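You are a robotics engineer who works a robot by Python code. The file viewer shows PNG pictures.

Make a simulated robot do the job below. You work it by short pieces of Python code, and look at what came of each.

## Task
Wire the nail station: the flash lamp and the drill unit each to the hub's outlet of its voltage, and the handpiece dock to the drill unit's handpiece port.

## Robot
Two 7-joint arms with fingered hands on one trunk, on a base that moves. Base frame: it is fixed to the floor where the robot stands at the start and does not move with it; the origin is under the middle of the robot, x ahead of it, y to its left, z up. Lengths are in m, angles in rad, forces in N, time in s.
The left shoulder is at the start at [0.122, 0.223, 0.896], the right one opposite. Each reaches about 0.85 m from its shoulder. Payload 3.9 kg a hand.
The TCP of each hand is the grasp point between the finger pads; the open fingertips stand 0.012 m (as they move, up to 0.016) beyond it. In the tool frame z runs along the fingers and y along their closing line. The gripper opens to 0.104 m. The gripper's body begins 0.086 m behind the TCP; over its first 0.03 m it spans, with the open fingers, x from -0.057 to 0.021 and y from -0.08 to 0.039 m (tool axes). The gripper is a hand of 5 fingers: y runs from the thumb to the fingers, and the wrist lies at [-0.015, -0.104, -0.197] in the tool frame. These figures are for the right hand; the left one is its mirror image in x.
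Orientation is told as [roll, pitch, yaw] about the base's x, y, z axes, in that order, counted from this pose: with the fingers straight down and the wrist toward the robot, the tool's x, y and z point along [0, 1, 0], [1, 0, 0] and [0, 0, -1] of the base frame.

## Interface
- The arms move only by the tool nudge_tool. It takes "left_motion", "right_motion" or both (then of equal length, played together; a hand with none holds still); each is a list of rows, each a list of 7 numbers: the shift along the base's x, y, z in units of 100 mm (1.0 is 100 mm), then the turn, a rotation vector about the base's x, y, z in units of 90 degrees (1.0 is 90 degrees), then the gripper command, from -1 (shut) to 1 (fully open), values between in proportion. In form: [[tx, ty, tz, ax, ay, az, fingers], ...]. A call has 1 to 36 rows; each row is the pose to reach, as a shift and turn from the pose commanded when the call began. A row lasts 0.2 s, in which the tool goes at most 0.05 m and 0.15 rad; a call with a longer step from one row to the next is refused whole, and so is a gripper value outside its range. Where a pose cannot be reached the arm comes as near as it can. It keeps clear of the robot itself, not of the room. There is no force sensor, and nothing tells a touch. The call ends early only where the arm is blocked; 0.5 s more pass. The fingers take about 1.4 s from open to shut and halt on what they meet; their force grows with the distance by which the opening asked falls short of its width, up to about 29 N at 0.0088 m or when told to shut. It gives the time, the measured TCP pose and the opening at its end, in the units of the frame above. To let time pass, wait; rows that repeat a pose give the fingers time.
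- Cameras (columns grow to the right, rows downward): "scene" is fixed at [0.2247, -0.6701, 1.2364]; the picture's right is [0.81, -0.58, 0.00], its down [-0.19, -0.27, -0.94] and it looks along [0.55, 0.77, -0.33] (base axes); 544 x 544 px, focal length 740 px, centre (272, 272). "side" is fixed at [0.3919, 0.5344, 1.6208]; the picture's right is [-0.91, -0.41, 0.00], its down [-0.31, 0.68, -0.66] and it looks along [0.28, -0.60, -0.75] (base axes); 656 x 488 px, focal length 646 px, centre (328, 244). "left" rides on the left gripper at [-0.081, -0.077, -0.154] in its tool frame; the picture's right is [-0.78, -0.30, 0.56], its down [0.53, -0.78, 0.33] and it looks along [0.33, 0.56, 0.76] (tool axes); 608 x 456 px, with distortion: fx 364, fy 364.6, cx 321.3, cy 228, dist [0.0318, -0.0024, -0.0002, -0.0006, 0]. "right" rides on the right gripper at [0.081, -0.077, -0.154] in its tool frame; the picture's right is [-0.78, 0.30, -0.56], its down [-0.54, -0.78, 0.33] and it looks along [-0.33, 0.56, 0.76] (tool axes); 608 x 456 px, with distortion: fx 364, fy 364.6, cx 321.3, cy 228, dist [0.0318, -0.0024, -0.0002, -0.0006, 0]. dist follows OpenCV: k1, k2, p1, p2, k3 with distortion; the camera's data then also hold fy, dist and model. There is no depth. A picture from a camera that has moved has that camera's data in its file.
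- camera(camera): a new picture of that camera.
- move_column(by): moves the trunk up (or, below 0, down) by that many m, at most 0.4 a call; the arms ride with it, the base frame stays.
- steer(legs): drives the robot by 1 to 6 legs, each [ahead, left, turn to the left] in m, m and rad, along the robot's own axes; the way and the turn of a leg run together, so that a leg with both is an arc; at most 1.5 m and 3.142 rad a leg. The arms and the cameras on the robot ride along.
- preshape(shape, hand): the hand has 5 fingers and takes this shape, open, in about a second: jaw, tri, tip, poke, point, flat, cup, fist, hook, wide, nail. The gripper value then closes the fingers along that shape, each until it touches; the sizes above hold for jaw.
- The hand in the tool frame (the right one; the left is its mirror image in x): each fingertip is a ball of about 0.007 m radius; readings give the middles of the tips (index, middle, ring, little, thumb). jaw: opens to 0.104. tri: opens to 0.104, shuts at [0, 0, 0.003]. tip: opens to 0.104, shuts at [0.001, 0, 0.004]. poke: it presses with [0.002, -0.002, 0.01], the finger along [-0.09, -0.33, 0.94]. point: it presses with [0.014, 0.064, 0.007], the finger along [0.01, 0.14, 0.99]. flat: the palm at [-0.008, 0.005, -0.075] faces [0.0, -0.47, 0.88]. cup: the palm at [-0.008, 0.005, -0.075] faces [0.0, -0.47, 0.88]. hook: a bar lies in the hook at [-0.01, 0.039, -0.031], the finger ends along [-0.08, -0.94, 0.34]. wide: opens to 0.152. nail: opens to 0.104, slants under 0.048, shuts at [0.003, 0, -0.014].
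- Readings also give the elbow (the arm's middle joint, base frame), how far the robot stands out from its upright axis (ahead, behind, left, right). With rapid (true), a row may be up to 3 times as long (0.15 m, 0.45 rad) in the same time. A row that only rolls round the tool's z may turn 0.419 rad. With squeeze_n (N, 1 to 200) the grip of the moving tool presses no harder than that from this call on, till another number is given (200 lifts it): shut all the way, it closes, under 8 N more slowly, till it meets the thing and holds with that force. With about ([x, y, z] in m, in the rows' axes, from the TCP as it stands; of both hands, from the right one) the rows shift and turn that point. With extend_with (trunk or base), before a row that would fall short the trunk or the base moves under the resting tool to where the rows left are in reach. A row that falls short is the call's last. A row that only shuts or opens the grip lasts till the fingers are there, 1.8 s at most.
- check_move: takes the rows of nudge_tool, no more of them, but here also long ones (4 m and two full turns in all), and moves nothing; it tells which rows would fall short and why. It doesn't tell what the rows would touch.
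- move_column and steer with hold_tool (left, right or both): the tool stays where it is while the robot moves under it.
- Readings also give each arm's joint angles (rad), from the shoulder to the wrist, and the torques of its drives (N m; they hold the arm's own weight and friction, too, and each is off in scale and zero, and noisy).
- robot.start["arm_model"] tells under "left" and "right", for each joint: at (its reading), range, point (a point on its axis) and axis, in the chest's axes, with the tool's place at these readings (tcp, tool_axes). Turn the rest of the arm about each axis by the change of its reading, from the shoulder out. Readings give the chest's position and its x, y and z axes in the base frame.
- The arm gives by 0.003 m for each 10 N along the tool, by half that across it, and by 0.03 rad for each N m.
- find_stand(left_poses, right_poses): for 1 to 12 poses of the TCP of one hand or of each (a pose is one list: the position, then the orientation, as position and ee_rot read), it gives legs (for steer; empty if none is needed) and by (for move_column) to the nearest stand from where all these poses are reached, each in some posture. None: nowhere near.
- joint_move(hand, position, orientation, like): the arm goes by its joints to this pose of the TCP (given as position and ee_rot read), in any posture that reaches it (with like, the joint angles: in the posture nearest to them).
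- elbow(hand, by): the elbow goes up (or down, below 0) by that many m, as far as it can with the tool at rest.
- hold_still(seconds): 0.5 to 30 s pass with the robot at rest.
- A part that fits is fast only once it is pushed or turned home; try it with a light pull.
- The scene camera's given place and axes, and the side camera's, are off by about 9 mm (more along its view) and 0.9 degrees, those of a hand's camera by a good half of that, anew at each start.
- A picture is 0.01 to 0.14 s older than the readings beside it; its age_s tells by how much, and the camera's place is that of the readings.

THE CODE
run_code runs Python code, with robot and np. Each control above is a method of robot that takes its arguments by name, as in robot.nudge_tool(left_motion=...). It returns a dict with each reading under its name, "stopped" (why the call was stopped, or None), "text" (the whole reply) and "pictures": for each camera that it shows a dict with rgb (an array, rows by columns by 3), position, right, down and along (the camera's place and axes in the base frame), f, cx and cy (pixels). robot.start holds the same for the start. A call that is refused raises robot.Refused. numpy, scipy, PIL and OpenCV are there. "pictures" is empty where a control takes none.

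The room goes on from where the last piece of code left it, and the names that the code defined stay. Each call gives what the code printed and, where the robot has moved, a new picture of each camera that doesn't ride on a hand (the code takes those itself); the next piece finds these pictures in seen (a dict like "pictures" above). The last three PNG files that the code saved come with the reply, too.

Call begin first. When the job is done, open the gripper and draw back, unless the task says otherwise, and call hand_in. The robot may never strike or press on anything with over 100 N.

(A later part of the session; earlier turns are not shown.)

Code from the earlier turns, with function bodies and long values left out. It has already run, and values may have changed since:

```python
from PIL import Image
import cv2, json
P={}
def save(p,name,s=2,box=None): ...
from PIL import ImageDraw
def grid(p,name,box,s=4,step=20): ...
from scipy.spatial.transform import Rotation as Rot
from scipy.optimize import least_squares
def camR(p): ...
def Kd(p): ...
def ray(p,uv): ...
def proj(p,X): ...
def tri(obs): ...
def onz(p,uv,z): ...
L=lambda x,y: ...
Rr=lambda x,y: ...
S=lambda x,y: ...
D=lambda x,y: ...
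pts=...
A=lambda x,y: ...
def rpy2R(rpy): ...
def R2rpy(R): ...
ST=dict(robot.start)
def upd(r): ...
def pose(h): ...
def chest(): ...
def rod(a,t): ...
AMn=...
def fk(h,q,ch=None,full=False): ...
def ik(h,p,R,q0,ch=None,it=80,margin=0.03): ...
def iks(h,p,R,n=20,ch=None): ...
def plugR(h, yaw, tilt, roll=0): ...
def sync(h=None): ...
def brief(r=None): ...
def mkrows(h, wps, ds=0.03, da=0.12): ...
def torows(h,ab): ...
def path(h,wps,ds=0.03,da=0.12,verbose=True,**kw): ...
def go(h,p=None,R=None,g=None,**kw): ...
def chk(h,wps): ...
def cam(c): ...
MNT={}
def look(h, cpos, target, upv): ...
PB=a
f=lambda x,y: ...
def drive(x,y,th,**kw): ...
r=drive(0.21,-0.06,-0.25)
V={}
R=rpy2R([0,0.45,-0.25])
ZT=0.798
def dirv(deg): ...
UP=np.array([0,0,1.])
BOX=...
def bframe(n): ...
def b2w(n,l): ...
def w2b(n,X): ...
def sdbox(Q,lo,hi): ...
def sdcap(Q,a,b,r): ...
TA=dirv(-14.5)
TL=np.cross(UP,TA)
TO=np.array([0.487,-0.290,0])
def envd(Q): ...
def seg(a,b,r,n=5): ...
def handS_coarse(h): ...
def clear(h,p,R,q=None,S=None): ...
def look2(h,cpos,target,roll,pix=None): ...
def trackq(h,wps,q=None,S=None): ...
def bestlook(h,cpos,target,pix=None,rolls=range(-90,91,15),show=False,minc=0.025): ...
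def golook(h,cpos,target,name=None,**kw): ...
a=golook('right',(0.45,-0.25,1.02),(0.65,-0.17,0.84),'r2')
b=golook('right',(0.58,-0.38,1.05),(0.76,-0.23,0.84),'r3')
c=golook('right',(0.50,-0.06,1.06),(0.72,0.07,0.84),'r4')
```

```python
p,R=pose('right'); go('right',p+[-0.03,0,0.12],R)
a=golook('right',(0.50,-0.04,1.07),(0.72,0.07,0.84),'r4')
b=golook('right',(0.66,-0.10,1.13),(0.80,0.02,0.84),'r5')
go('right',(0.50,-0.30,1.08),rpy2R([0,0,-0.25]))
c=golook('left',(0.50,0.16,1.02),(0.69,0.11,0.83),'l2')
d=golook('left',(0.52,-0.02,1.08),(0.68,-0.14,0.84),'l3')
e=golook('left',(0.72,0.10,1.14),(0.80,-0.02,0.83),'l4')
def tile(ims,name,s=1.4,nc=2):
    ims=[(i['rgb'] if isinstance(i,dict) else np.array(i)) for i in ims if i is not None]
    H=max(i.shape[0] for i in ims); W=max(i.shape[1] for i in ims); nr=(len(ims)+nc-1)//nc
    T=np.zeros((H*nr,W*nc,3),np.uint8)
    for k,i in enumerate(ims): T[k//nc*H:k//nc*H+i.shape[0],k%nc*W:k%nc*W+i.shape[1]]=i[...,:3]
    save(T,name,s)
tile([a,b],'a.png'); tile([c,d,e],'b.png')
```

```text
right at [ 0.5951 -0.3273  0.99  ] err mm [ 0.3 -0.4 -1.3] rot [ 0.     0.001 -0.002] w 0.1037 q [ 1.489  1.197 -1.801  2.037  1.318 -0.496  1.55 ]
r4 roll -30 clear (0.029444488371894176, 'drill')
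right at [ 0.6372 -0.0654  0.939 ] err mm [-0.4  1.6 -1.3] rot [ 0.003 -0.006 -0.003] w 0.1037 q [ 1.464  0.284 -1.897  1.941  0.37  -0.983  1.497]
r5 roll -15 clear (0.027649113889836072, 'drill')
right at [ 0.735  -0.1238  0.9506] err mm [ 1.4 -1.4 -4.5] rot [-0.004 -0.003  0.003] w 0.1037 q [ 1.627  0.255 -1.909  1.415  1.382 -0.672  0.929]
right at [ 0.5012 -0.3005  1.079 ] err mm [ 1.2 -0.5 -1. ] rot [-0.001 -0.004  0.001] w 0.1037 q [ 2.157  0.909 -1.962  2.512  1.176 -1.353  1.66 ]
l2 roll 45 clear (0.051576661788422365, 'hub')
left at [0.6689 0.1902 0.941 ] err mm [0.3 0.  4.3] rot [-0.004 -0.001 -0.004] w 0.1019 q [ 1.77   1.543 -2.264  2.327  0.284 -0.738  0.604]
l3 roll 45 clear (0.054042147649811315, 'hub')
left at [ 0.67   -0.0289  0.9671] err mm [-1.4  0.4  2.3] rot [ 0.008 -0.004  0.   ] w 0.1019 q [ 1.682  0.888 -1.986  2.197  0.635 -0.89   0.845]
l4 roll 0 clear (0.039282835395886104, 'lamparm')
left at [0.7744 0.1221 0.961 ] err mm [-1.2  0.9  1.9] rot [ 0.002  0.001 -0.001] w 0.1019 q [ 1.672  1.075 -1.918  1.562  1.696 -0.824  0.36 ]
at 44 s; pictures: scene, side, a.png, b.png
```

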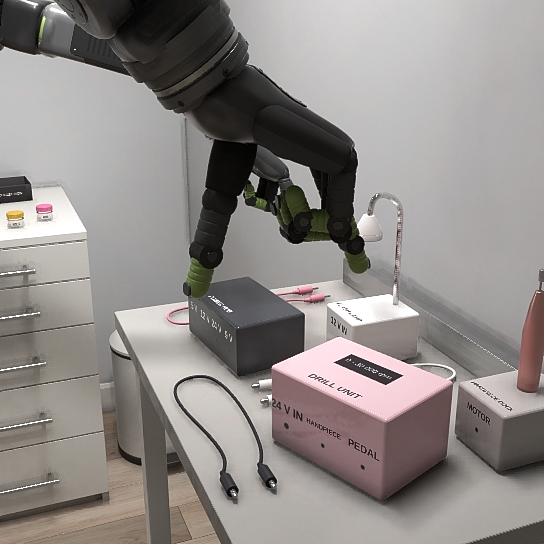

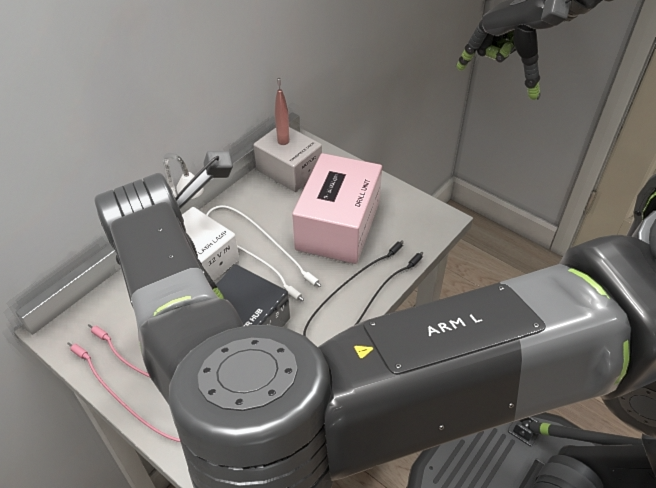

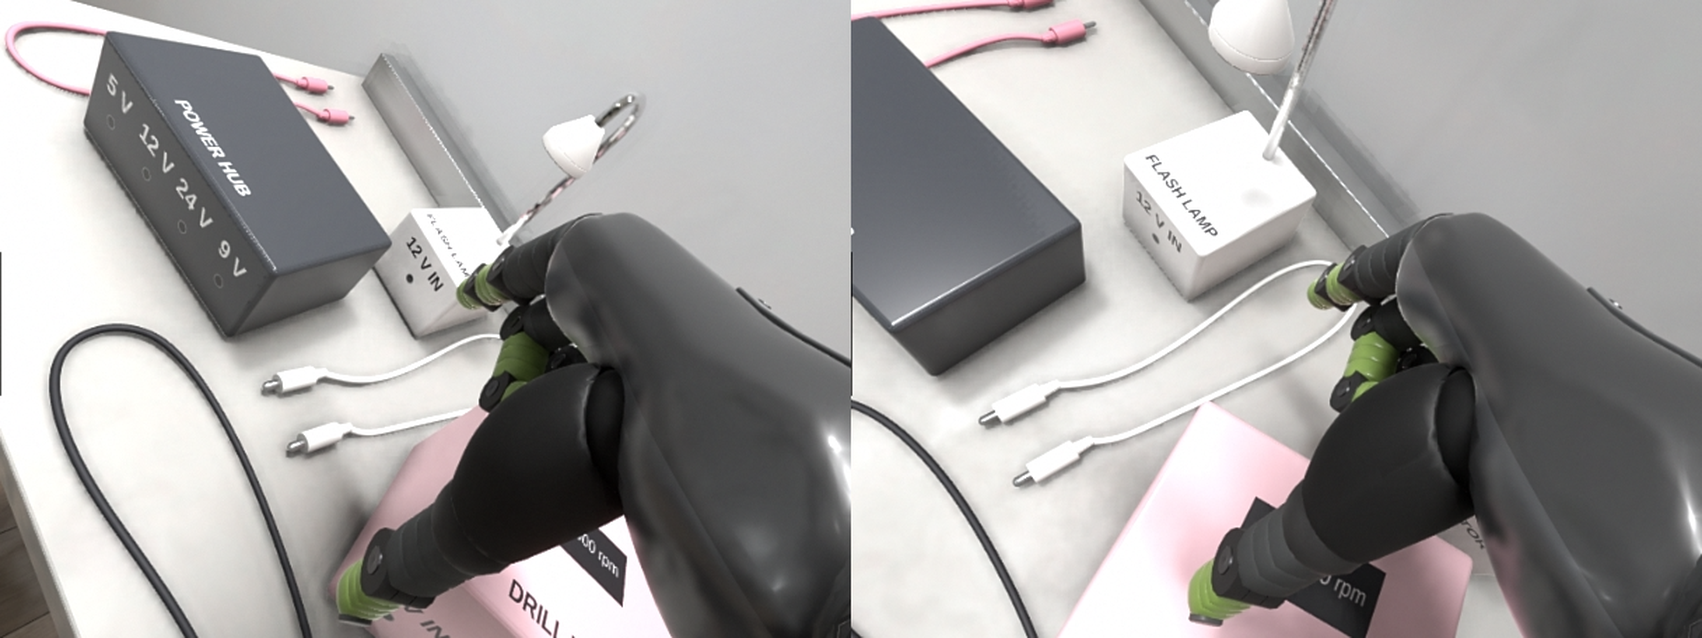

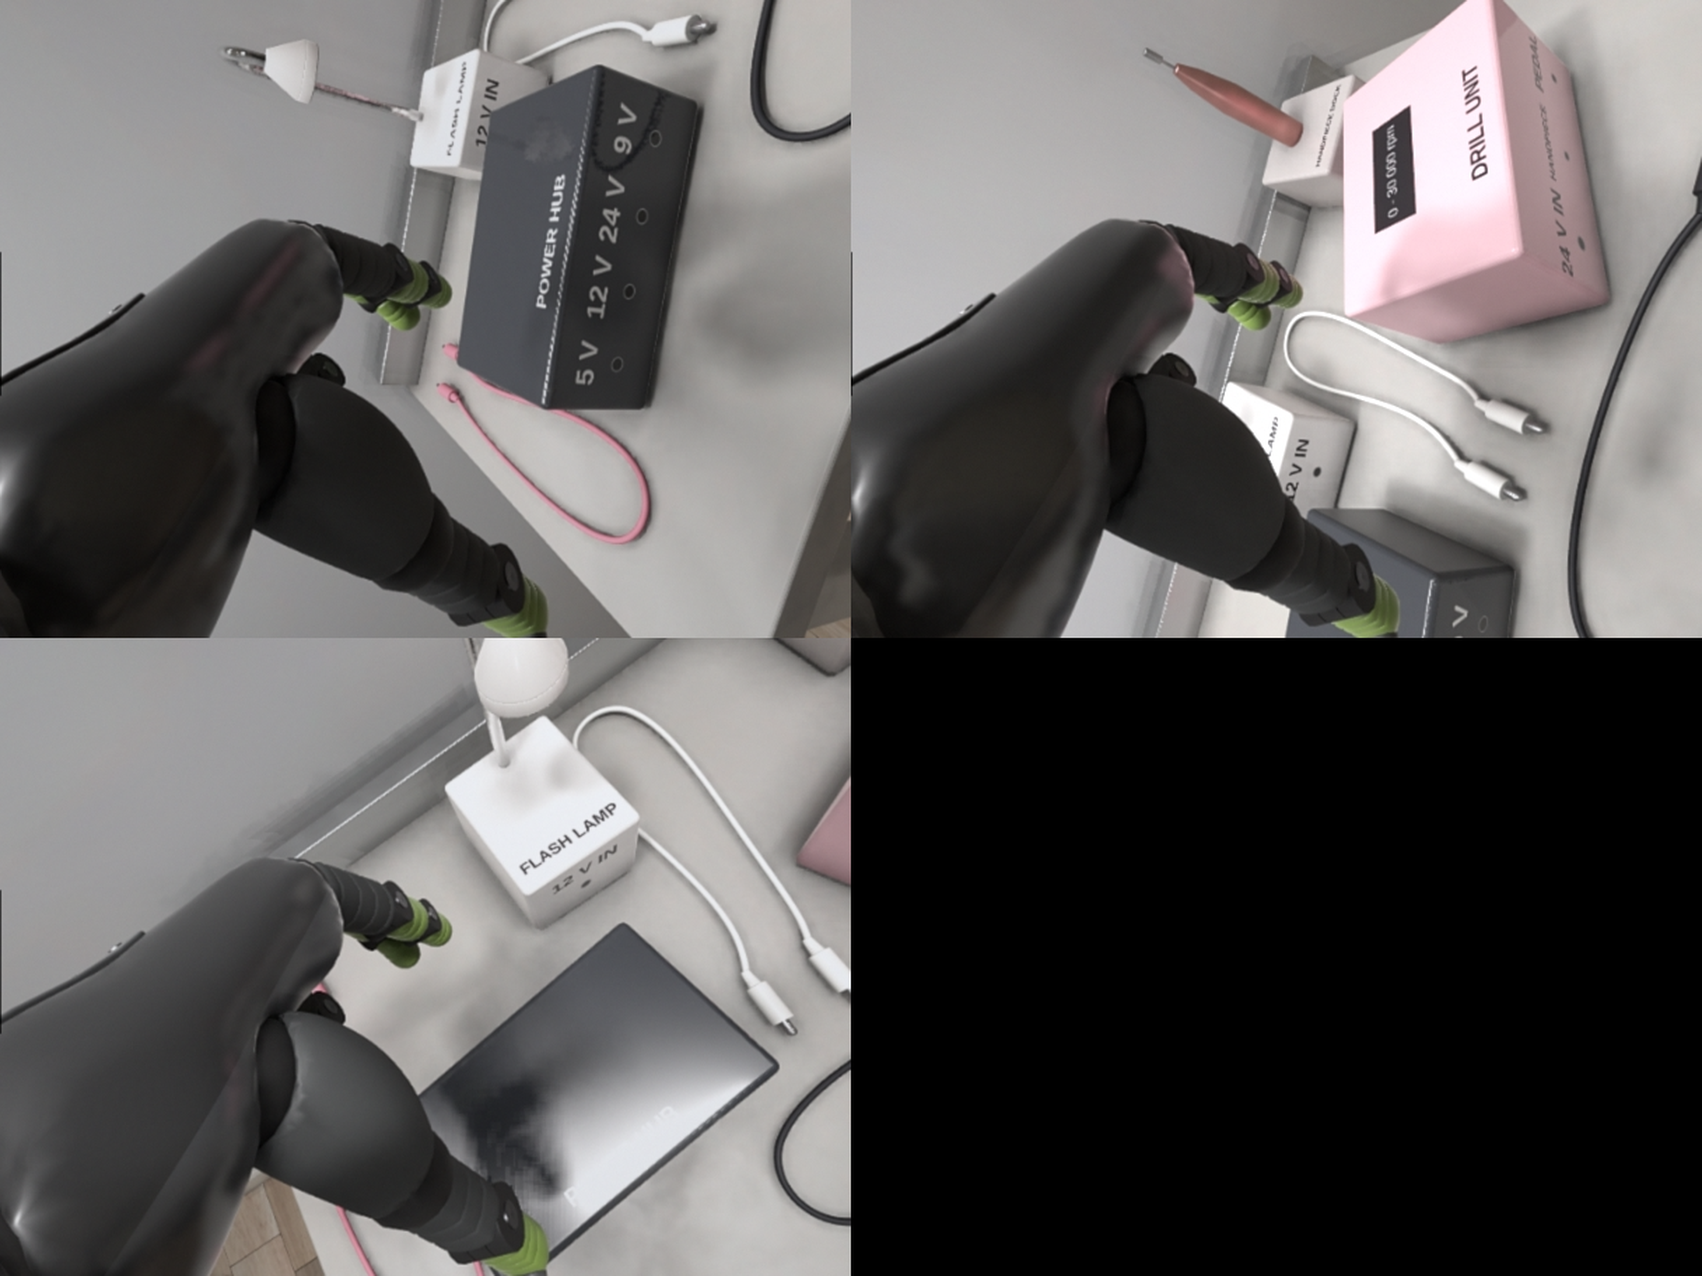

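```python
go('left',(0.62,0.26,1.08),rpy2R([0,0,-0.25]))
for k in P: P[k]['name']=k
V.update({'scene':P['scene'],'side':P['side'],'lS':P['left'],'rS':P['right'],'rB':PB})
OB={}
def ob(pt,v,uv): OB.setdefault(pt,{})[v]=np.array(uv,float)
nm={id(P['scene']):'scene',id(P['side']):'side',id(P['left']):'lS',id(P['right']):'rS'}
for k in['hub5','hub12','hub24','hub9','lamp','d24','dhp','dped','dock']:
    for p,uv in pts[k]: ob(k,nm[id(p)],uv)
def obs(v,s,off,**kw):
    for k,uv in kw.items(): ob(k,v,(uv[0]/s-off[0],uv[1]/s-off[1]))
obs('r2',2,(0,0),d24=(261,251),dhp=(344,386),dped=(423,515),lamp=(451,53))
obs('r3',2,(0,0),dock=(428,256),dhp=(281,663),dped=(406,607))
obs('r1',2,(0,0),dock=(428,215))
obs('r4',1.4,(0,0),hub5=(111,121),hub12=(146,173),hub24=(182,226),hub9=(218,280),lamp=(409,278))
obs('r5',1.4,(608,0),lamp=(1156,238))
obs('l2',1.4,(0,0),hub9=(655,137),hub24=(642,216),hub12=(629,291),hub5=(617,364))
obs('l3',1.4,(608,0),dped=(1554,78),dhp=(1567,156),d24=(1582,243),lamp=(1317,472),hub9=(1483,623))
obs('l4',1.4,(0,456),lamp=(586,883))
obs('l0',1.4,(0,0),lamp=(580,316))
obs('r0',1.4,(608,0),dock=(1082,205),dhp=(917,317),dped=(999,332))
obs('l1',2,(0,0),lamp=(911,232),hub5=(843,527),hub12=(896,490),hub24=(951,451),hub9=(1009,411))
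CAL={c:np.zeros(6) for c in['scene','side','left','right']}
def corr(p,d=None,e=None):
    d=CAL[p['name']] if d is None else d
    if e is not None: d=d+e
    R=camR(p); q=dict(p); q['position']=np.array(p['position'])+R@d[:3]; R=R@Rot.from_rotvec(d[3:]).as_matrix()
    q['right'],q['down'],q['along']=R.T; return q
from scipy.sparse import lil_matrix
def BA(sig_pose=(0.0006,0.0015),sigpx=0.4):
    global VC,PT,VE
    cs=list(CAL); vs=sorted({v for o in OB.values() for v in o}); ps=[k for k in OB if len(OB[k])>1]
    X=np.array([tri([(corr(V[v]),uv) for v,uv in OB[k].items()])[0] for k in ps])
    x0=np.r_[np.concatenate([CAL[c] for c in cs]),np.zeros(6*len(vs)),X.ravel()]
    byv={v:([i for i,k in enumerate(ps) if v in OB[k]],np.array([OB[k][v] for k in ps if v in OB[k]])) for v in vs}
    def f(x):
        C=x[:24].reshape(4,6); E=x[24:24+6*len(vs)].reshape(-1,6); X=x[24+6*len(vs):].reshape(-1,3); r=[]
        for j,v in enumerate(vs):
            idx,uv=byv[v]
            if len(idx): r.append(((proj(corr(V[v],C[cs.index(V[v]['name'])],E[j]),X[idx])-uv)/sigpx).ravel())
        for i,c in enumerate(cs):
            s=1 if c in('scene','side') else 0.55
            r.append(C[i]/(s*np.array([.006,.006,.009,.012,.012,.012])))
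        for j,v in enumerate(vs):
            s=1 if V[v]['name'] in('left','right') else 0.01
            r.append(E[j]/(s*np.array([sig_pose[0]]*3+[sig_pose[1]]*3)))
        return np.concatenate(r)
    s=least_squares(f,x0,loss='soft_l1',f_scale=2.0,x_scale=0.002,max_nfev=40)
    x=s.x
    for i,c in enumerate(cs): CAL[c]=x[6*i:6*i+6]
    E=x[24:24+6*len(vs)].reshape(-1,6); VE=dict(zip(vs,E)); X=x[24+6*len(vs):].reshape(-1,3); PT=dict(zip(ps,X))
    VC={v:corr(V[v],None,VE.get(v)) for v in V}
    cov=np.linalg.inv(s.jac.T@s.jac); sd=np.sqrt(np.diag(cov))
    for i,c in enumerate(cs): print(c,np.round(CAL[c]*1000,1),'sd',np.round(sd[6*i:6*i+6]*1000,1))
    for v in vs:
        idx,uv=byv[v]
        if len(idx): print(v,len(idx),'rms',round(float(np.sqrt(((proj(VC[v],X[idx])-uv)**2).mean())),2),np.round(VE[v]*1000,1))
BA()
for k in PT: print(k,PT[k])
```

```text
left at [0.6197 0.2596 1.0833] err mm [-0.3 -0.4  3.3] rot [0.001 0.004 0.003] w 0.1019 q [ 1.96   1.843 -1.703  2.307  1.36  -1.241  0.49 ]
scene [-4.3 -2.8 -8.6  1.3 10.1  4. ] sd [3.  3.5 3.4 4.  3.4 4.2]
side [-0.2 -1.6  1.1  1.3  1.5  9.1] sd [5.4 5.3 6.2 4.7 4.9 5.9]
left [ -4.   -2.5   2.6   3.8   6.6 -10.1] sd [1.3 1.4 1.2 3.  3.4 2.2]
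right [  5.    0.8   2.6  -2.6   3.4 -14.9] sd [1.1 1.  1.3 2.7 2.5 2.3]
l0 1 rms 0.11 [ 0.3 -0.  -0.1  0.1  0.9 -0. ]
l1 5 rms 0.22 [-0.1  0.1  0.3 -0.3 -0.3  0.7]
l2 4 rms 0.15 [ 0.   0.2 -0.3 -0.2  0.2  0.2]
l3 5 rms 0.14 [-0.4  0.   0.2  0.  -0.3 -0.1]
l4 1 rms 0.05 [ 0.1 -0.1 -0.1  0.3  0.3 -0. ]
lS 5 rms 0.21 [-0.1 -0.2 -0.   0.3 -0.4 -1.2]
r0 3 rms 0.03 [ 0.1  0.3  0.  -0.7  0.3 -0.4]
r1 1 rms 0.07 [ 0.2 -0.   0.   0.1  0.5  0.2]
r2 4 rms 0.09 [ 0.2 -0.2  0.1  0.4  0.4 -0. ]
r3 3 rms 0.1 [ 0.1  0.3  0.1 -0.6  0.1 -0.6]
r4 5 rms 0.15 [-0.5  0.5 -0.5 -0.7 -1.  -0.3]
r5 1 rms 0.22 [ 0.2 -0.9 -0.1  1.7  0.4  0.5]
rS 8 rms 0.19 [-0.2 -0.   0.3 -0.2 -0.5  0.2]
scene 5 rms 0.1 [-0. -0. -0.  0.  0.  0.]
side 2 rms 0.05 [-0. -0.  0.  0.  0.  0.]
hub5 [0.7022 0.1677 0.8306]
hub12 [0.6962 0.1298 0.8312]
hub24 [0.6907 0.0922 0.8313]
hub9 [0.6846 0.0548 0.8323]
lamp [ 0.8221 -0.0014  0.8312]
d24 [ 0.6334 -0.1338  0.8308]
dhp [ 0.6401 -0.1851  0.8307]
dped [ 0.6467 -0.2367  0.8308]
dock [ 0.7875 -0.2583  0.8313]
at 47 s; pictures: scene, side
```

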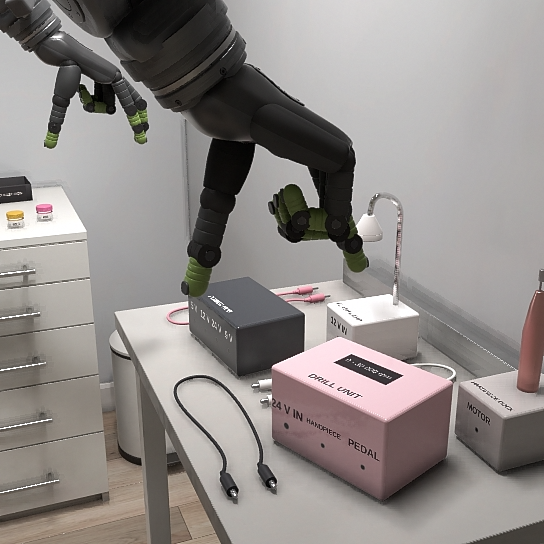

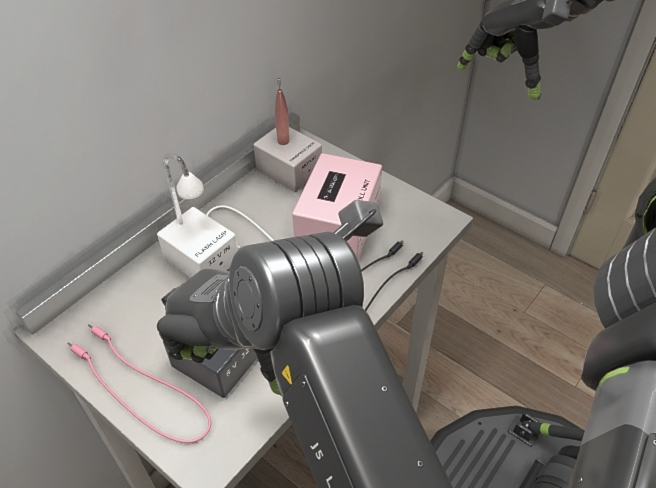

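```python
X1={}
for k,o in pts.items():
    if len(o)>1 and k not in PT:
        X1[k],e=tri([(VC[nm[id(p)]],uv) for p,uv in o]); print(k,X1[k],e)
def ortho(p,o,e1,e2,size,res=0.0004):
    # picture of a plane patch centred at o; e1 = to the right, e2 = down
    nx,ny=int(round(size[0]/res))//2*2+1,int(round(size[1]/res))//2*2+1
    gx,gy=np.meshgrid((np.arange(nx)-nx//2)*res,(np.arange(ny)-ny//2)*res)
    X=o+gx[...,None]*e1+gy[...,None]*e2
    uv=proj(p,X.reshape(-1,3)).reshape(ny,nx,2).astype(np.float32)-0.5
    return cv2.remap(p['rgb'],uv[...,0],uv[...,1],cv2.INTER_CUBIC)
def topview(p,c,size,z,res=0.0005,yaw=0):
    a=dirv(yaw); return ortho(p,np.array([c[0],c[1],z]),-np.cross(UP,a),-a,size,res)
ims=[topview(VC[v],(0.75,-0.03),(0.66,0.5),z,0.0008) for v,z in[('side',0.807),('l0',0.87),('r1',0.892),('l4',0.87)]]
tile(ims,'a.png',1)
```

```text
w1tip [ 0.6794 -0.0047  0.8081] [[-0.4, -0.3], [-0.3, -0.0], [0.5, -0.0], [0.5, 0.2]]
w2tip [ 0.6667 -0.0414  0.8074] [[-0.6, 0.4], [0.1, 0.1], [0.5, -0.3], [0.4, 0.1]]
b1tip [ 0.5801 -0.1833  0.8074] [[-0.9, -0.1], [-0.4, 0.7], [-0.2, -1.0]]
b2tip [ 0.5413 -0.1729  0.8067] [[-0.9, 0.0], [-0.4, 0.7], [-0.3, -1.0]]
p1tip [0.9562 0.1706 0.8076] [[-0.3, 0.0], [0.2, 0.1], [0.3, 0.0]]
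p2tip [0.9635 0.2091 0.8076] [[-0.3, -0.1], [0.2, 0.1], [0.3, 0.1]]
hubFRtop [0.684  0.032  0.8707] [[-0.5, 1.4], [-0.5, 0.5], [-0.3, 0.1], [-0.6, -1.7]]
hubFLtop [0.7074 0.1907 0.8706] [[-0.6, 1.7], [0.6, -1.1], [0.6, 0.3], [0.9, -0.8]]
hubBRtop [0.7785 0.0178 0.8708] [[-0.6, -0.2], [0.0, -0.5], [-0.3, 0.9], [0.4, -0.3]]
drFLtop [ 0.6319 -0.1102  0.8898] [[0.2, 0.2], [-0.4, 0.0], [-0.3, -0.0]]
drFRtop [ 0.6509 -0.2604  0.8909] [[-0.5, 0.7], [0.5, -0.9], [-0.3, -0.1]]
drBLtop [ 0.7382 -0.0963  0.8909] [[0.0, -0.2], [-0.0, 0.2], [0.1, -0.0]]
drBRtop [ 0.7558 -0.2464  0.8902] [[-1.1, 0.9], [-0.4, -0.7]]
dockFLtop [ 0.797  -0.2227  0.8679] [[-0.3, 0.2], [-0.1, -0.2]]
dockFRtop [ 0.779  -0.2963  0.866 ] [[0.8, -0.8], [0.3, 0.5]]
lampFLtop [0.8314 0.0349 0.8669] [[0.3, 0.6], [-0.3, -0.3], [-0.4, 0.1]]
lampFRtop [ 0.8123 -0.0408  0.867 ] [[0.7, 0.2], [0.4, -0.8], [0.3, 1.2]]
lampBRtop [ 0.9058 -0.064   0.8675] [[-0.6, 0.0], [0.1, 0.1], [-0.0, -0.6]]
at 47 s; pictures: a.png
```

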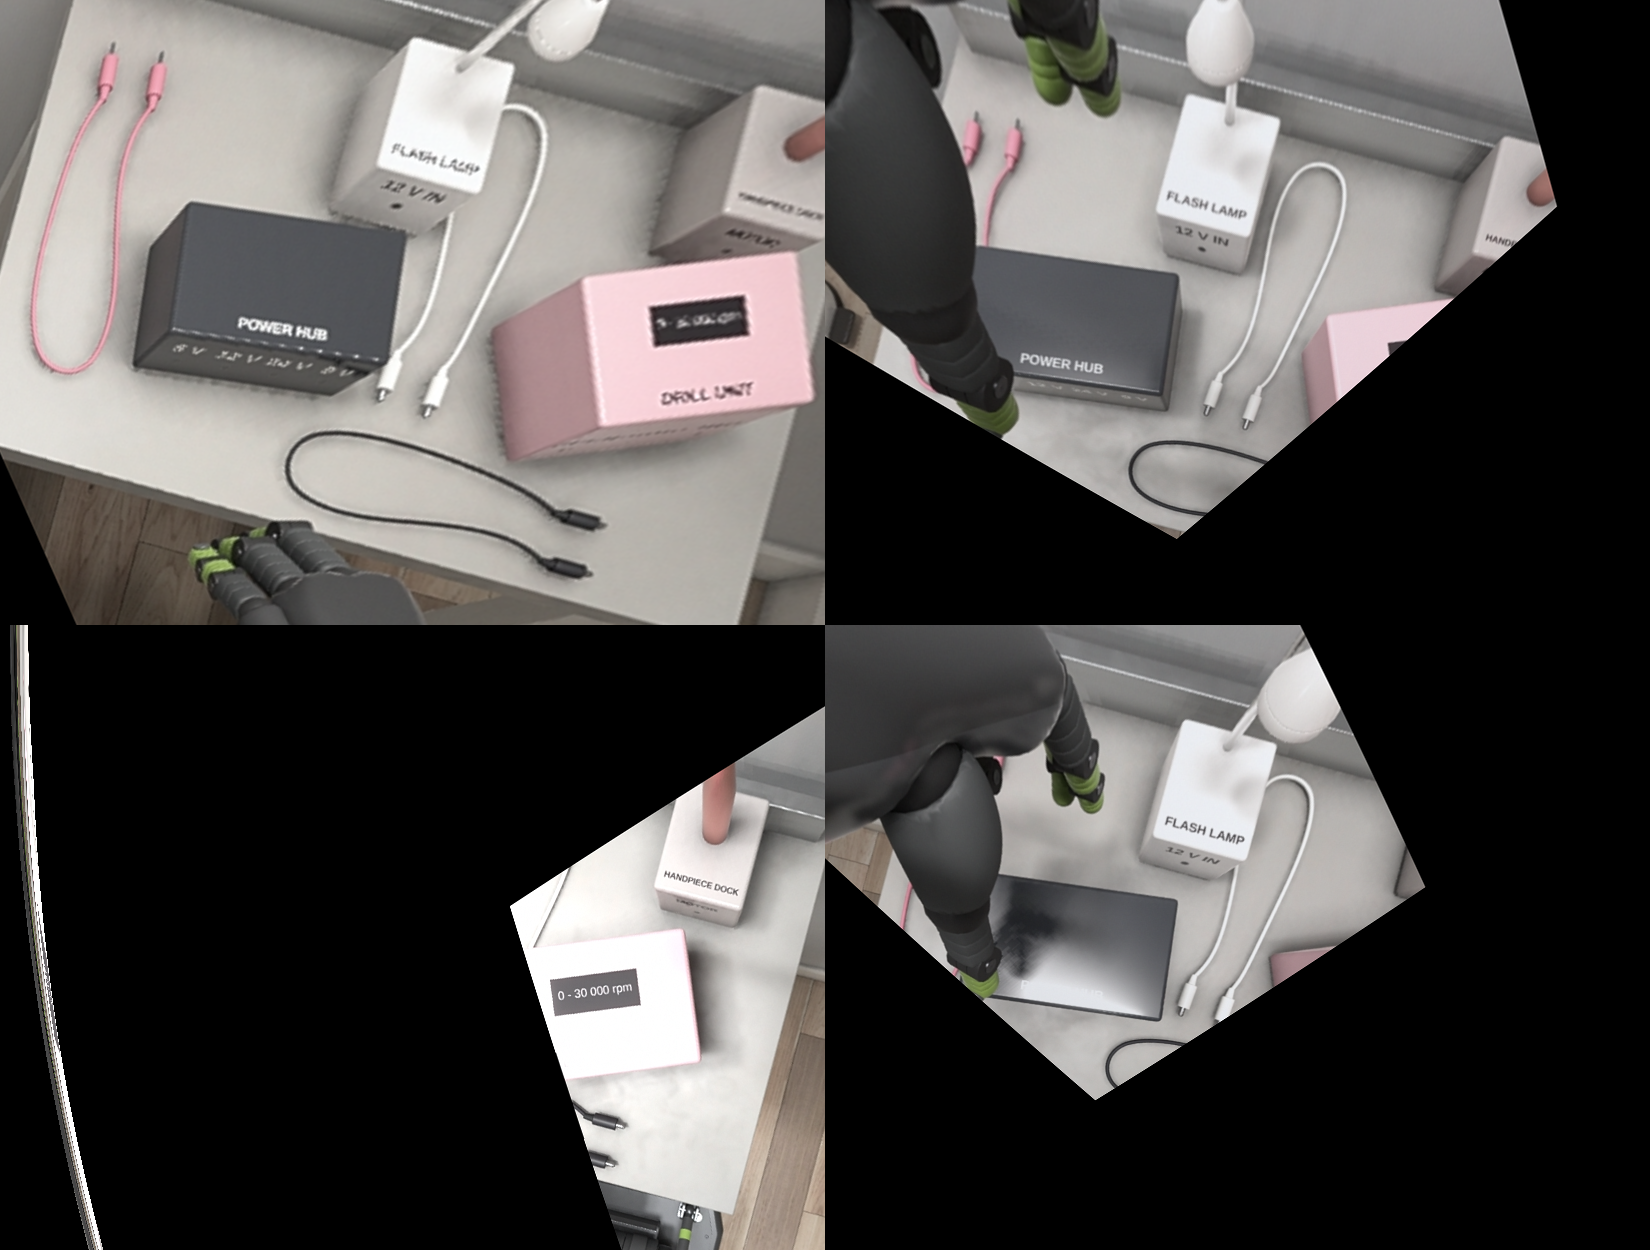

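```python
ZT=0.801
BOX={'hub':dict(c=[0.6934,0.1111],yaw=-8.86,w=0.164,d=0.098,top=0.872),
     'drill':dict(c=[0.6401,-0.1852],yaw=7.37,w=0.155,d=0.11,top=0.892),
     'lamp':dict(c=[0.8221,-0.0014],yaw=-14.1,w=0.08,d=0.098,top=0.868),
     'dock':dict(c=[0.7875,-0.2583],yaw=-14,w=0.08,d=0.088,top=0.868)}
def faceview(p,n,side,res=0.00025,size=None):
    o,R=bframe(n); b=BOX[n]; H=b['top']-ZT
    if side=='f': return ortho(p,b2w(n,[0,0,0.045]),-R[:,1],-UP,size or (0.18,0.12),res)
    return ortho(p,b2w(n,[0.05,0,H]),-R[:,1],-R[:,0],size or (0.18,0.12),res)
ims=[]
for n,vf,vt in[('hub','l2','l1'),('drill','r2','r0'),('lamp','r4','l4'),('dock','r3','r1')]:
    for s,v in(('f',vf),('t',vt)):
        im=Image.fromarray(faceview(VC[v],n,s)); d=ImageDraw.Draw(im)
        for i in range(-8,9):
            for j in range(-5,6):
                x=360+i*40;y=240+j*40; d.ellipse([x-1,y-1,x+1,y+1],fill=(255,0,0) if i and j else (0,255,0))
        ims.append(im)
tile(ims[:4],'a.png',1); tile(ims[4:],'b.png',1)
```

```text
at 47 s; pictures: a.png, b.png
```

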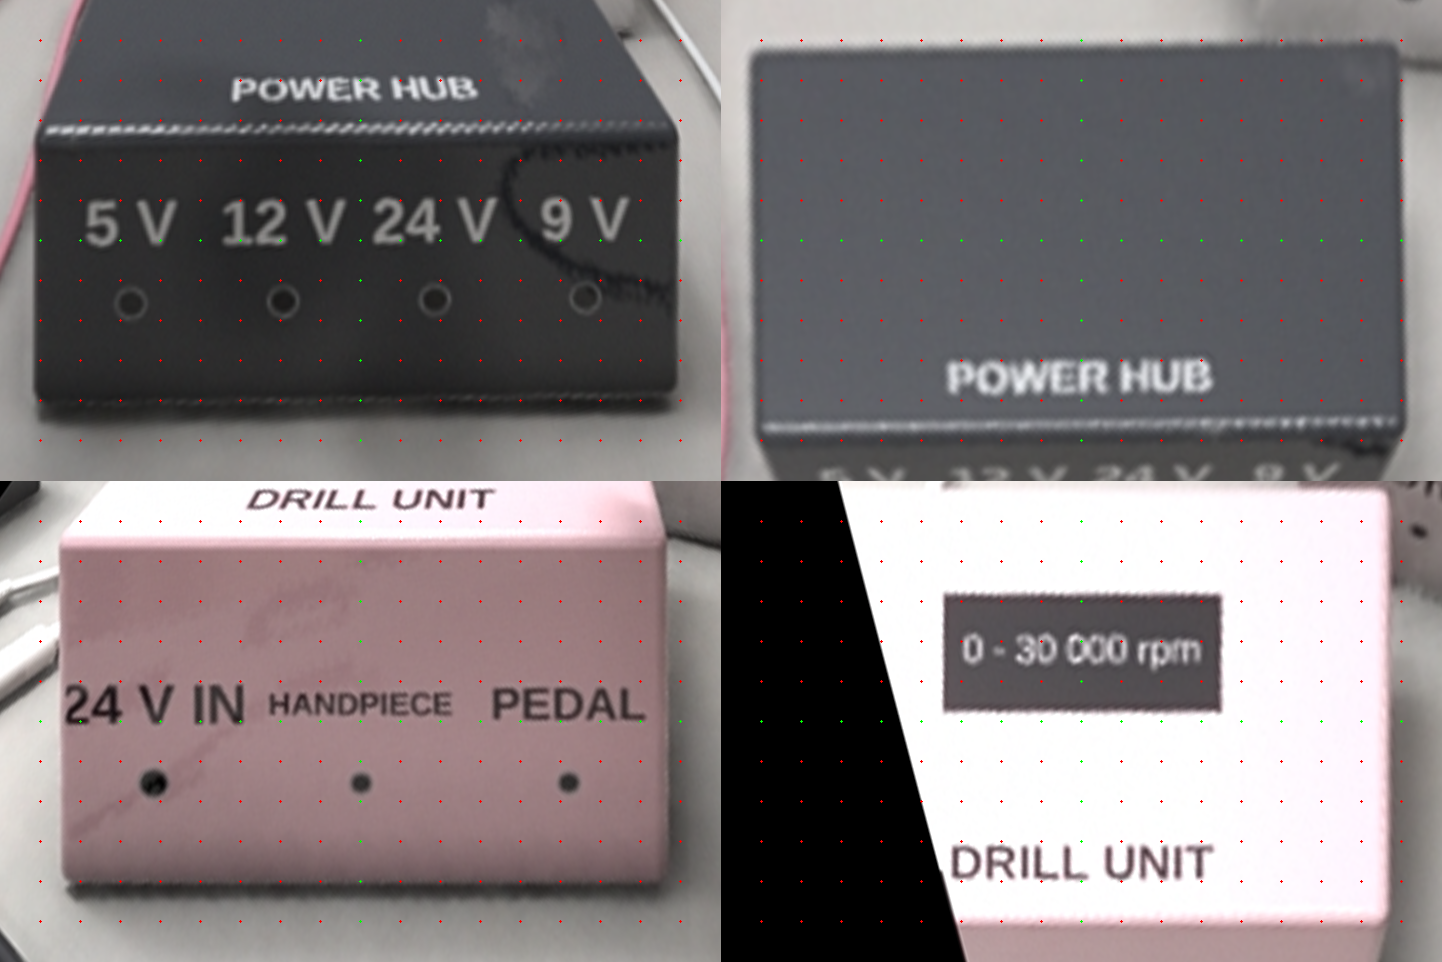

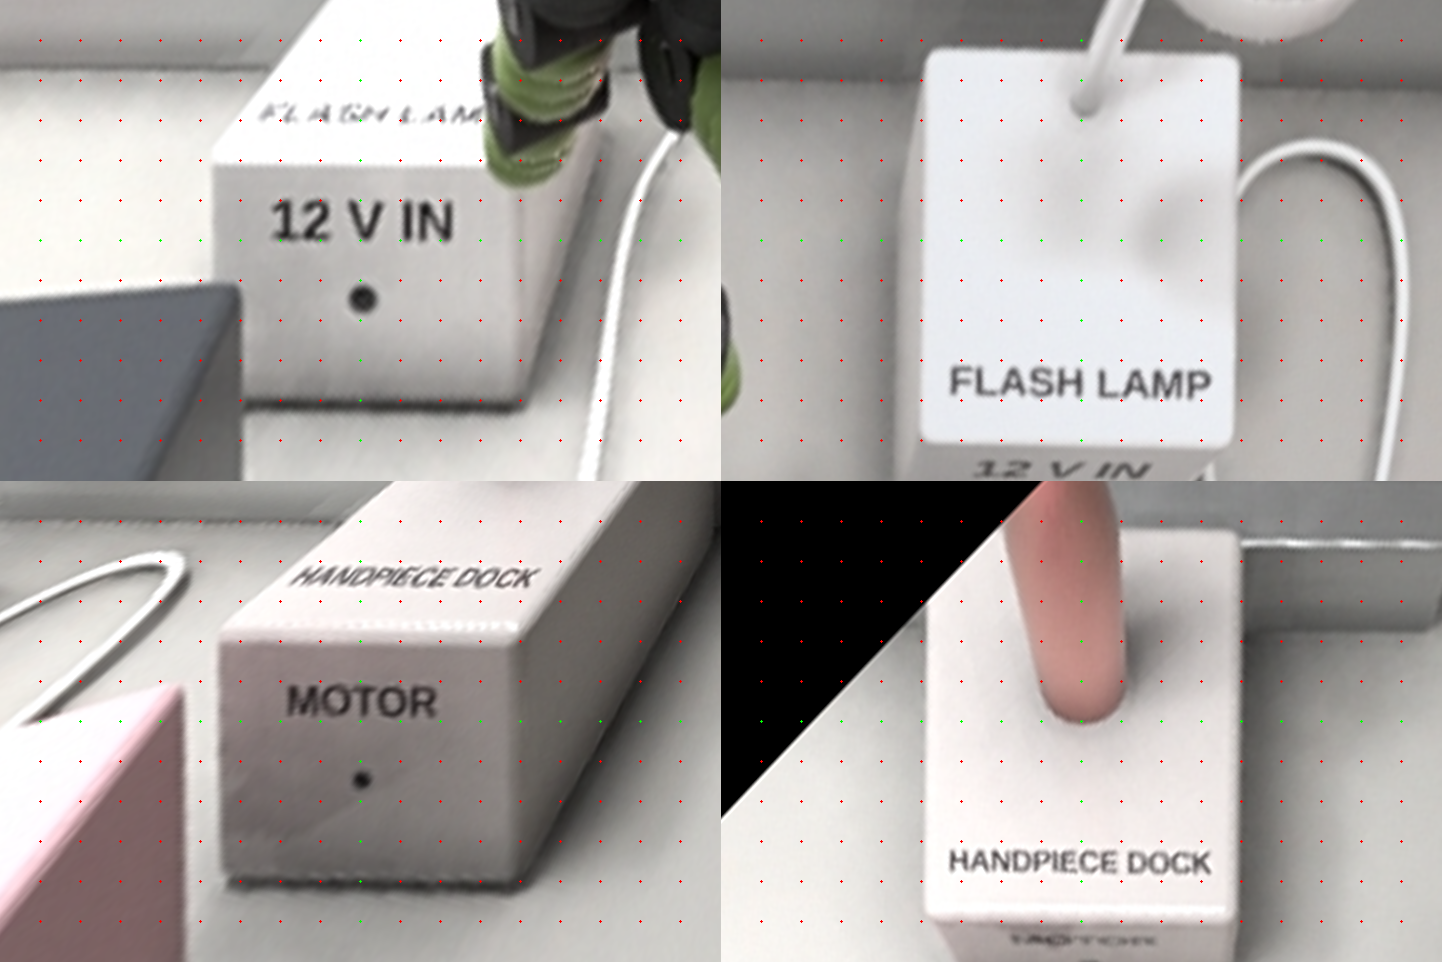

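```python
PA={}
def addp(name,n,s,xy,size,ref):
    b=BOX[n]; H=b['top']-ZT; l=-(xy[0]-360)*0.00025; o,R=bframe(n)
    loc=[0,l,0.045-(xy[1]-240)*0.00025] if s=='f' else [0.05-(xy[1]-240)*0.00025,l,H]
    PA[name]=dict(n=n,s=s,loc=np.array(loc),size=size,ref=ref,uv=proj(VC[ref],b2w(n,loc)))
for nme,xy in[('h5',(131,223)),('h12',(284,222)),('h24',(435,220)),('h9',(585,218))]: addp(nme,'hub','f',xy,(0.032,0.018),'r4' if nme=='h9' else 'l2')
addp('hP','hub','t',(280,378),(0.034,0.014),'l0');addp('hH','hub','t',(450,377),(0.03,0.014),'l0')
for nme,xy in[('dV',(190,224)),('dH',(360,224)),('dP',(568,224))]: addp(nme,'drill','f',xy,(0.034,0.016),'r2')
addp('dSL','drill','t',(245,172),(0.024,0.04),'r1');addp('dSR','drill','t',(478,172),(0.024,0.04),'r1');addp('dD','drill','t',(298,382),(0.034,0.016),'r3');addp('dU','drill','t',(440,382),(0.034,0.016),'r3')
addp('l12','lamp','f',(305,220),(0.024,0.016),'r4');addp('lIN','lamp','f',(415,220),(0.028,0.016),'r4');addp('lF','lamp','t',(295,382),(0.036,0.015),'l4');addp('lL','lamp','t',(435,384),(0.033,0.015),'l4')
addp('kM','dock','f',(362,220),(0.044,0.015),'r3');addp('kH','dock','t',(285,380),(0.032,0.013),'r1');addp('kD','dock','t',(440,381),(0.03,0.013),'r1')
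HOLE={'hub5':'hub','hub12':'hub','hub24':'hub','hub9':'hub','d24':'drill','dhp':'drill','dped':'drill','lamp':'lamp','dock':'dock'}
RES=0.00025
def gray(a): return cv2.cvtColor(a,cv2.COLOR_RGB2GRAY).astype(np.float32)
def axes(n,s):
    o,R=bframe(n); return (-R[:,1],-UP,-R[:,0]) if s=='f' else (-R[:,1],-R[:,0],UP)
for k,n in HOLE.items():
    yy,xx=np.mgrid[-26:27,-26:27]*RES; rr=np.hypot(xx,yy)
    if n=='hub': T=np.exp(-((rr-0.0036)/0.0007)**2)-0.3*(rr<0.003)
    else: T=-(rr<(0.0035 if k in('d24','lamp') else 0.0024)).astype(float)
    PA[k]=dict(n=n,s='f',loc=w2b(n,PT[k]),size=(0.013,0.013),T=cv2.GaussianBlur(T.astype(np.float32),(0,0),1.5))
def mktemps():
    for k,a in PA.items():
        if 'ref' in a:
            e1,e2,nn=axes(a['n'],a['s']); X=b2w(a['n'],a['loc']); o,v=ray(VC[a['ref']],a['uv']); X=o+v*((X-o)@nn)/(v@nn)
            a['T']=cv2.GaussianBlur(gray(ortho(VC[a['ref']],X,e1,e2,a['size'],RES)),(0,0),1.0)
def match(p,k,search=0.003,thr=0.72,mincos=0.25):
    a=PA[k]; e1,e2,nn=axes(a['n'],a['s']); X=b2w(a['n'],a['loc']); v=p['position']-X; dist=np.linalg.norm(v)
    if v@nn/dist<mincos or (X-p['position'])@p['along']<0.05: return None
    uv=proj(p,X); H,W=p['rgb'].shape[:2]
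    Y=(X-p['position'])@camR(p)
    if abs(Y[0]/Y[2])>1.0 or abs(Y[1]/Y[2])>0.8 or not(6<uv[0]<W-6 and 6<uv[1]<H-6): return None
    T=a['T']; m=int(search/RES)
    I=gray(ortho(p,X,e1,e2,((T.shape[1]-1+2*m)*RES,(T.shape[0]-1+2*m)*RES),RES))
    sg=max(0.1,0.5*dist/p['f']/RES-1.0)
    C=cv2.matchTemplate(cv2.GaussianBlur(I,(0,0),1.0),cv2.GaussianBlur(T,(0,0),sg),cv2.TM_CCOEFF_NORMED)
    j,i=np.unravel_index(C.argmax(),C.shape)
    if C[j,i]<thr or not(0<i<C.shape[1]-1 and 0<j<C.shape[0]-1): return None
    dx=(C[j,i-1]-C[j,i+1])/(2*(C[j,i-1]-2*C[j,i]+C[j,i+1])); dy=(C[j-1,i]-C[j+1,i])/(2*(C[j-1,i]-2*C[j,i]+C[j+1,i]))
    return proj(p,X+(i+dx-C.shape[1]//2)*RES*e1+(j+dy-C.shape[0]//2)*RES*e2),float(C[j,i])
for it in range(2):
    mktemps(); OB={}
    for k in PA:
        for v in V:
            m=match(VC[v],k)
            if m: ob(k,v,m[0])
    print({k:len(OB.get(k,[])) for k in PA})
    BA(sigpx=0.25)
    for k in PA:
        if k in PT: PA[k]['loc']=w2b(PA[k]['n'],PT[k])
for k in PA:
    if k in PT: print(k,PT[k],np.round(PA[k]['loc']*1000,1))
```

```text
{'h5': 7, 'h12': 7, 'h24': 7, 'h9': 6, 'hP': 8, 'hH': 8, 'dV': 5, 'dH': 6, 'dP': 6, 'dSL': 8, 'dSR': 8, 'dD': 7, 'dU': 6, 'l12': 8, 'lIN': 11, 'lF': 9, 'lL': 9, 'kM': 4, 'kH': 6, 'kD': 6, 'hub5': 3, 'hub12': 4, 'hub24': 5, 'hub9': 3, 'd24': 5, 'dhp': 6, 'dped': 6, 'lamp': 10, 'dock': 5}
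scene [-6.1 -4.7 -9.4 -0.5 12.6  4.8] sd [1.3 1.4 1.7 1.6 1.5 1.7]
side [ 3.8 -1.3  3.8  2.3 -2.6  6.9] sd [2.3 2.5 2.2 2.3 2.2 1.8]
left [ -4.2  -1.2   3.4   7.3   6.9 -10.2] sd [0.8 0.7 0.9 1.6 1.7 1.6]
right [  5.7   0.4   2.9  -3.    0.6 -12.2] sd [0.7 0.6 1.  1.5 1.4 1.6]
l0 7 rms 0.04 [ 0.4  0.1  0.1 -0.2  1.1  0.4]
l1 12 rms 0.05 [-0.2  0.5 -0.1 -0.4 -0.2  0.8]
l2 13 rms 0.04 [ 0.1  0.2 -0.3 -0.1  0.2 -0.2]
l3 14 rms 0.03 [-0.4 -0.   0.4 -0.3 -0.1 -0.4]
l4 5 rms 0.04 [ 0.2 -0.8 -0.1  1.6  0.5 -0.2]
lS 11 rms 0.06 [-0.2 -0.1  0.1 -0.2 -1.1 -0.8]
r0 12 rms 0.06 [ 0.1  0.4 -0.  -0.2  0.4 -1. ]
r1 5 rms 0.05 [ 0.3 -0.1  0.   0.2  0.8  0.7]
r2 13 rms 0.04 [ 0.  -0.3  0.4 -0.1 -0.1 -0. ]
r3 14 rms 0.04 [-0.1  0.4  0.2 -0.7 -0.3 -0.7]
r4 15 rms 0.05 [-0.5  0.7 -1.6 -0.7 -1.   1.1]
r5 5 rms 0.06 [ 0.4 -0.9 -0.2  1.7  0.6  0.6]
rS 21 rms 0.05 [-0.2 -0.3  0.6 -0.2 -0.4 -1.2]
scene 24 rms 0.05 [-0. -0. -0. -0.  0.  0.]
side 18 rms 0.06 [ 0. -0.  0.  0. -0.  0.]
{'h5': 7, 'h12': 7, 'h24': 7, 'h9': 7, 'hP': 8, 'hH': 8, 'dV': 5, 'dH': 6, 'dP': 6, 'dSL': 8, 'dSR': 8, 'dD': 7, 'dU': 7, 'l12': 8, 'lIN': 11, 'lF': 9, 'lL': 9, 'kM': 4, 'kH': 6, 'kD': 6, 'hub5': 3, 'hub12': 4, 'hub24': 5, 'hub9': 3, 'd24': 5, 'dhp': 6, 'dped': 6, 'lamp': 10, 'dock': 5}
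scene [-5.9 -4.2 -8.6 -0.3 12.6  5.4] sd [1.2 1.4 1.5 1.5 1.5 1.7]
side [ 3.1 -1.5  4.8  1.9 -2.3  7. ] sd [2.3 2.4 2.1 2.3 2.2 1.7]
left [-4.2 -1.2  4.   7.4  7.  -9.8] sd [0.8 0.7 0.8 1.6 1.7 1.5]
right [  5.6   0.3   3.6  -3.3  -0.  -11.6] sd [0.7 0.6 0.8 1.5 1.3 1.4]
l0 7 rms 0.04 [ 0.4  0.1  0.1 -0.2  1.1  0.4]
l1 12 rms 0.05 [-0.2  0.5 -0.1 -0.4 -0.3  0.7]
l2 13 rms 0.04 [ 0.2  0.3 -0.4 -0.   0.2 -0.1]
l3 14 rms 0.04 [-0.4  0.1  0.4 -0.6  0.1 -0.4]
l4 5 rms 0.04 [ 0.2 -0.8 -0.1  1.6  0.4 -0.2]
lS 11 rms 0.07 [-0.2 -0.2  0.1  0.  -1.2 -0.8]
r0 12 rms 0.05 [ 0.1  0.4 -0.  -0.1  0.2 -1. ]
r1 5 rms 0.05 [ 0.3 -0.3 -0.   0.6  0.6  0.7]
r2 13 rms 0.04 [-0.  -0.3  0.3  0.1 -0.1  0.1]
r3 14 rms 0.03 [-0.   0.4  0.2 -0.7 -0.2 -0.7]
r4 15 rms 0.05 [-0.4  0.7 -1.8 -0.6 -0.7  1. ]
r5 5 rms 0.06 [ 0.5 -1.  -0.2  1.8  0.8  0.6]
rB 1 rms 0.04 [-0.1  0.4  0.2 -1.2 -0.5  0.3]
rS 21 rms 0.05 [-0.2 -0.4  0.6  0.1 -0.2 -1.4]
scene 24 rms 0.05 [-0. -0. -0. -0.  0.  0.]
side 19 rms 0.05 [ 0. -0.  0.  0. -0.  0.]
h5 [0.7026 0.168  0.8503] [ 0.4 57.6 49.3]
h12 [0.6972 0.1303 0.85  ] [ 0.8 19.5 49. ]
h24 [0.6918 0.0928 0.8501] [  1.2 -18.3  49.1]
h9 [0.6867 0.0571 0.8495] [  1.7 -54.4  48.5]
hP [0.7123 0.1281 0.8726] [16.  19.7 71.6]
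hH [0.706  0.0864 0.8725] [ 16.2 -22.4  71.5]
dV [ 0.6358 -0.1422  0.8493] [ 1.2 43.2 48.3]
dH [ 0.6411 -0.1844  0.8493] [ 1.1  0.7 48.3]
dP [ 0.6476 -0.236   0.8492] [  0.9 -51.4  48.2]
dSL [ 0.7043 -0.1481  0.8925] [68.4 28.6 91.5]
dSR [ 0.7115 -0.2057  0.8923] [ 68.2 -29.5  91.3]
dD [ 0.6534 -0.1679  0.8921] [15.4 15.4 91.1]
dU [ 0.6578 -0.2032  0.892 ] [ 15.3 -20.2  91. ]
l12 [0.8267 0.0124 0.85  ] [ 1.1 14.5 49. ]
lIN [ 0.8194 -0.0144  0.8504] [  0.6 -13.2  49.4]
lF [0.8409 0.0101 0.8676] [15.5 15.8 66.6]
lL [ 0.8319 -0.0237  0.8675] [ 14.9 -19.2  66.5]
kM [ 0.789  -0.2581  0.8498] [ 1.4  0.6 48.8]
kH [ 0.8078 -0.2439  0.8672] [16.2 18.9 66.2]
kD [ 0.798  -0.2814  0.8672] [ 15.8 -19.9  66.2]
hub5 [0.7023 0.1681 0.8307] [ 0.  57.7 29.7]
hub12 [0.6968 0.1305 0.8307] [ 0.4 19.7 29.7]
hub24 [0.6915 0.093  0.8307] [  0.9 -18.2  29.7]
hub9 [0.6861 0.0556 0.8306] [  1.3 -56.   29.6]
d24 [ 0.6343 -0.1331  0.8301] [ 1.  52.4 29.1]
dhp [ 0.6408 -0.1846  0.8301] [ 0.7  0.5 29.1]
dped [ 0.6473 -0.2361  0.83  ] [  0.6 -51.4  29. ]
lamp [ 0.8225 -0.0015  0.8307] [ 0.4  0.  29.7]
dock [ 0.7886 -0.258   0.8303] [ 1.   0.6 29.3]
at 47 s; pictures: none, as the robot has not moved
```

```python
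BOX['hub'].update(c=[0.6941,0.1118],yaw=-8.2); BOX['drill'].update(c=[0.6408,-0.1846],yaw=7.2,top=0.8922); BOX['lamp'].update(c=[0.8225,-0.0015],yaw=-15.0); BOX['dock'].update(c=[0.7886,-0.258],yaw=-14.6,d=0.098)
for k in PA: PA[k]['loc']=w2b(PA[k]['n'],PT[k])
mktemps()
BOX0={k:dict(v) for k,v in BOX.items()}
def gw(w): return float(np.clip(2*w/0.104-1,-1,1))
go('left',(0.52,0.36,1.08),rpy2R([0,0,-0.25]))
c=np.array([0.56,-0.25,1.08])
go('right',c,rpy2R([0,0,-0.25]),gw(0.014)); upd(robot.hold_still(seconds=1)); print(ST['right_fingertips'],ST['right_grip_width'])
for yaw in(100,70,40,-45,-75,-105):
    q,e,w,mg=trackq('right',[(c,rpy2R([0,0,np.radians(yaw)]),None)]); print(yaw,q,round(e,4),w,round(mg,2))
    chk('right',[(c,rpy2R([0,0,np.radians(yaw)]),None)])
a=cam('right'); b=cam('left'); tile([a,b],'a.png')
```

```text
left at [0.5195 0.3608 1.0824] err mm [-0.5  0.8  2.4] rot [0.    0.001 0.002] w 0.1019 q [ 2.035  2.316 -1.576  2.311  1.571 -1.384 -0.01 ]
right at [ 0.5592 -0.2494  1.0807] err mm [-0.8  0.6  0.7] rot [-0.003 -0.001  0.002] w 0.0442 q [ 2.044  0.646 -1.92   2.302  1.15  -1.342  1.735]
[[0.0006, 0.0124, 0.0031], [-0.0091, -0.0034, -0.0472], [-0.0249, -0.0075, -0.055], [-0.0364, -0.0087, -0.0626], [0.0003, -0.0147, 0.0034]] 0.014
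100 [ 1.7471  0.7438 -1.6873  1.7407  2.2664 -1.2229 -1.1094] 0.0 (0.17387140168038068, 'drill') 0.6
every row is in reach
right fingertips at the last pose, as now bent (base frame): [[0.556, -0.237, 1.076], [0.569, -0.252, 1.126], [0.585, -0.253, 1.134], [0.596, -0.252, 1.141], [0.562, -0.265, 1.076]]
70 [ 1.8588  0.8648 -1.8035  1.9621  2.0368 -0.9035 -0.5121] 0.0 (0.1738731766058029, 'drill') 0.55
every row is in reach
right fingertips at the last pose, as now bent (base frame): [[0.563, -0.237, 1.076], [0.567, -0.257, 1.126], [0.581, -0.265, 1.134], [0.591, -0.27, 1.141], [0.555, -0.264, 1.076]]
40 [ 2.0016  0.8862 -1.9396  2.163   1.5508 -0.7842  0.3774] 0.0 (0.17388258958889852, 'drill') 0.35
every row is in reach
right fingertips at the last pose, as now bent (base frame): [[0.569, -0.241, 1.076], [0.562, -0.26, 1.126], [0.57, -0.274, 1.134], [0.576, -0.283, 1.141], [0.548, -0.26, 1.076]]
-45 [ 2.0335  0.4464 -1.8999  2.1797  1.3305 -1.6331  2.2306] 0.0 (0.1762258827948098, 'drill') 0.33
every row is in reach
right fingertips at the last pose, as now bent (base frame): [[0.57, -0.258, 1.076], [0.55, -0.253, 1.126], [0.537, -0.263, 1.134], [0.528, -0.27, 1.141], [0.549, -0.239, 1.076]]
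-75 [ 2.0021  0.3081 -1.8902  1.9841  1.5754 -1.8215  2.635 ] 0.0 (0.1762514375552291, 'drill') 0.19
every row is in reach
right fingertips at the last pose, as now bent (base frame): [[0.564, -0.262, 1.076], [0.55, -0.248, 1.126], [0.534, -0.25, 1.134], [0.523, -0.251, 1.141], [0.556, -0.235, 1.076]]
-105 [ 2.0522  0.1987 -2.0021  1.7624  1.8928 -1.8288  2.972 ] 0.0 (0.17626116802825056, 'drill') 0.03
every row is in reach
right fingertips at the last pose, as now bent (base frame): [[0.557, -0.263, 1.076], [0.552, -0.244, 1.126], [0.537, -0.237, 1.134], [0.527, -0.233, 1.141], [0.564, -0.235, 1.076]]
at 50 s; pictures: scene, side, a.png
```

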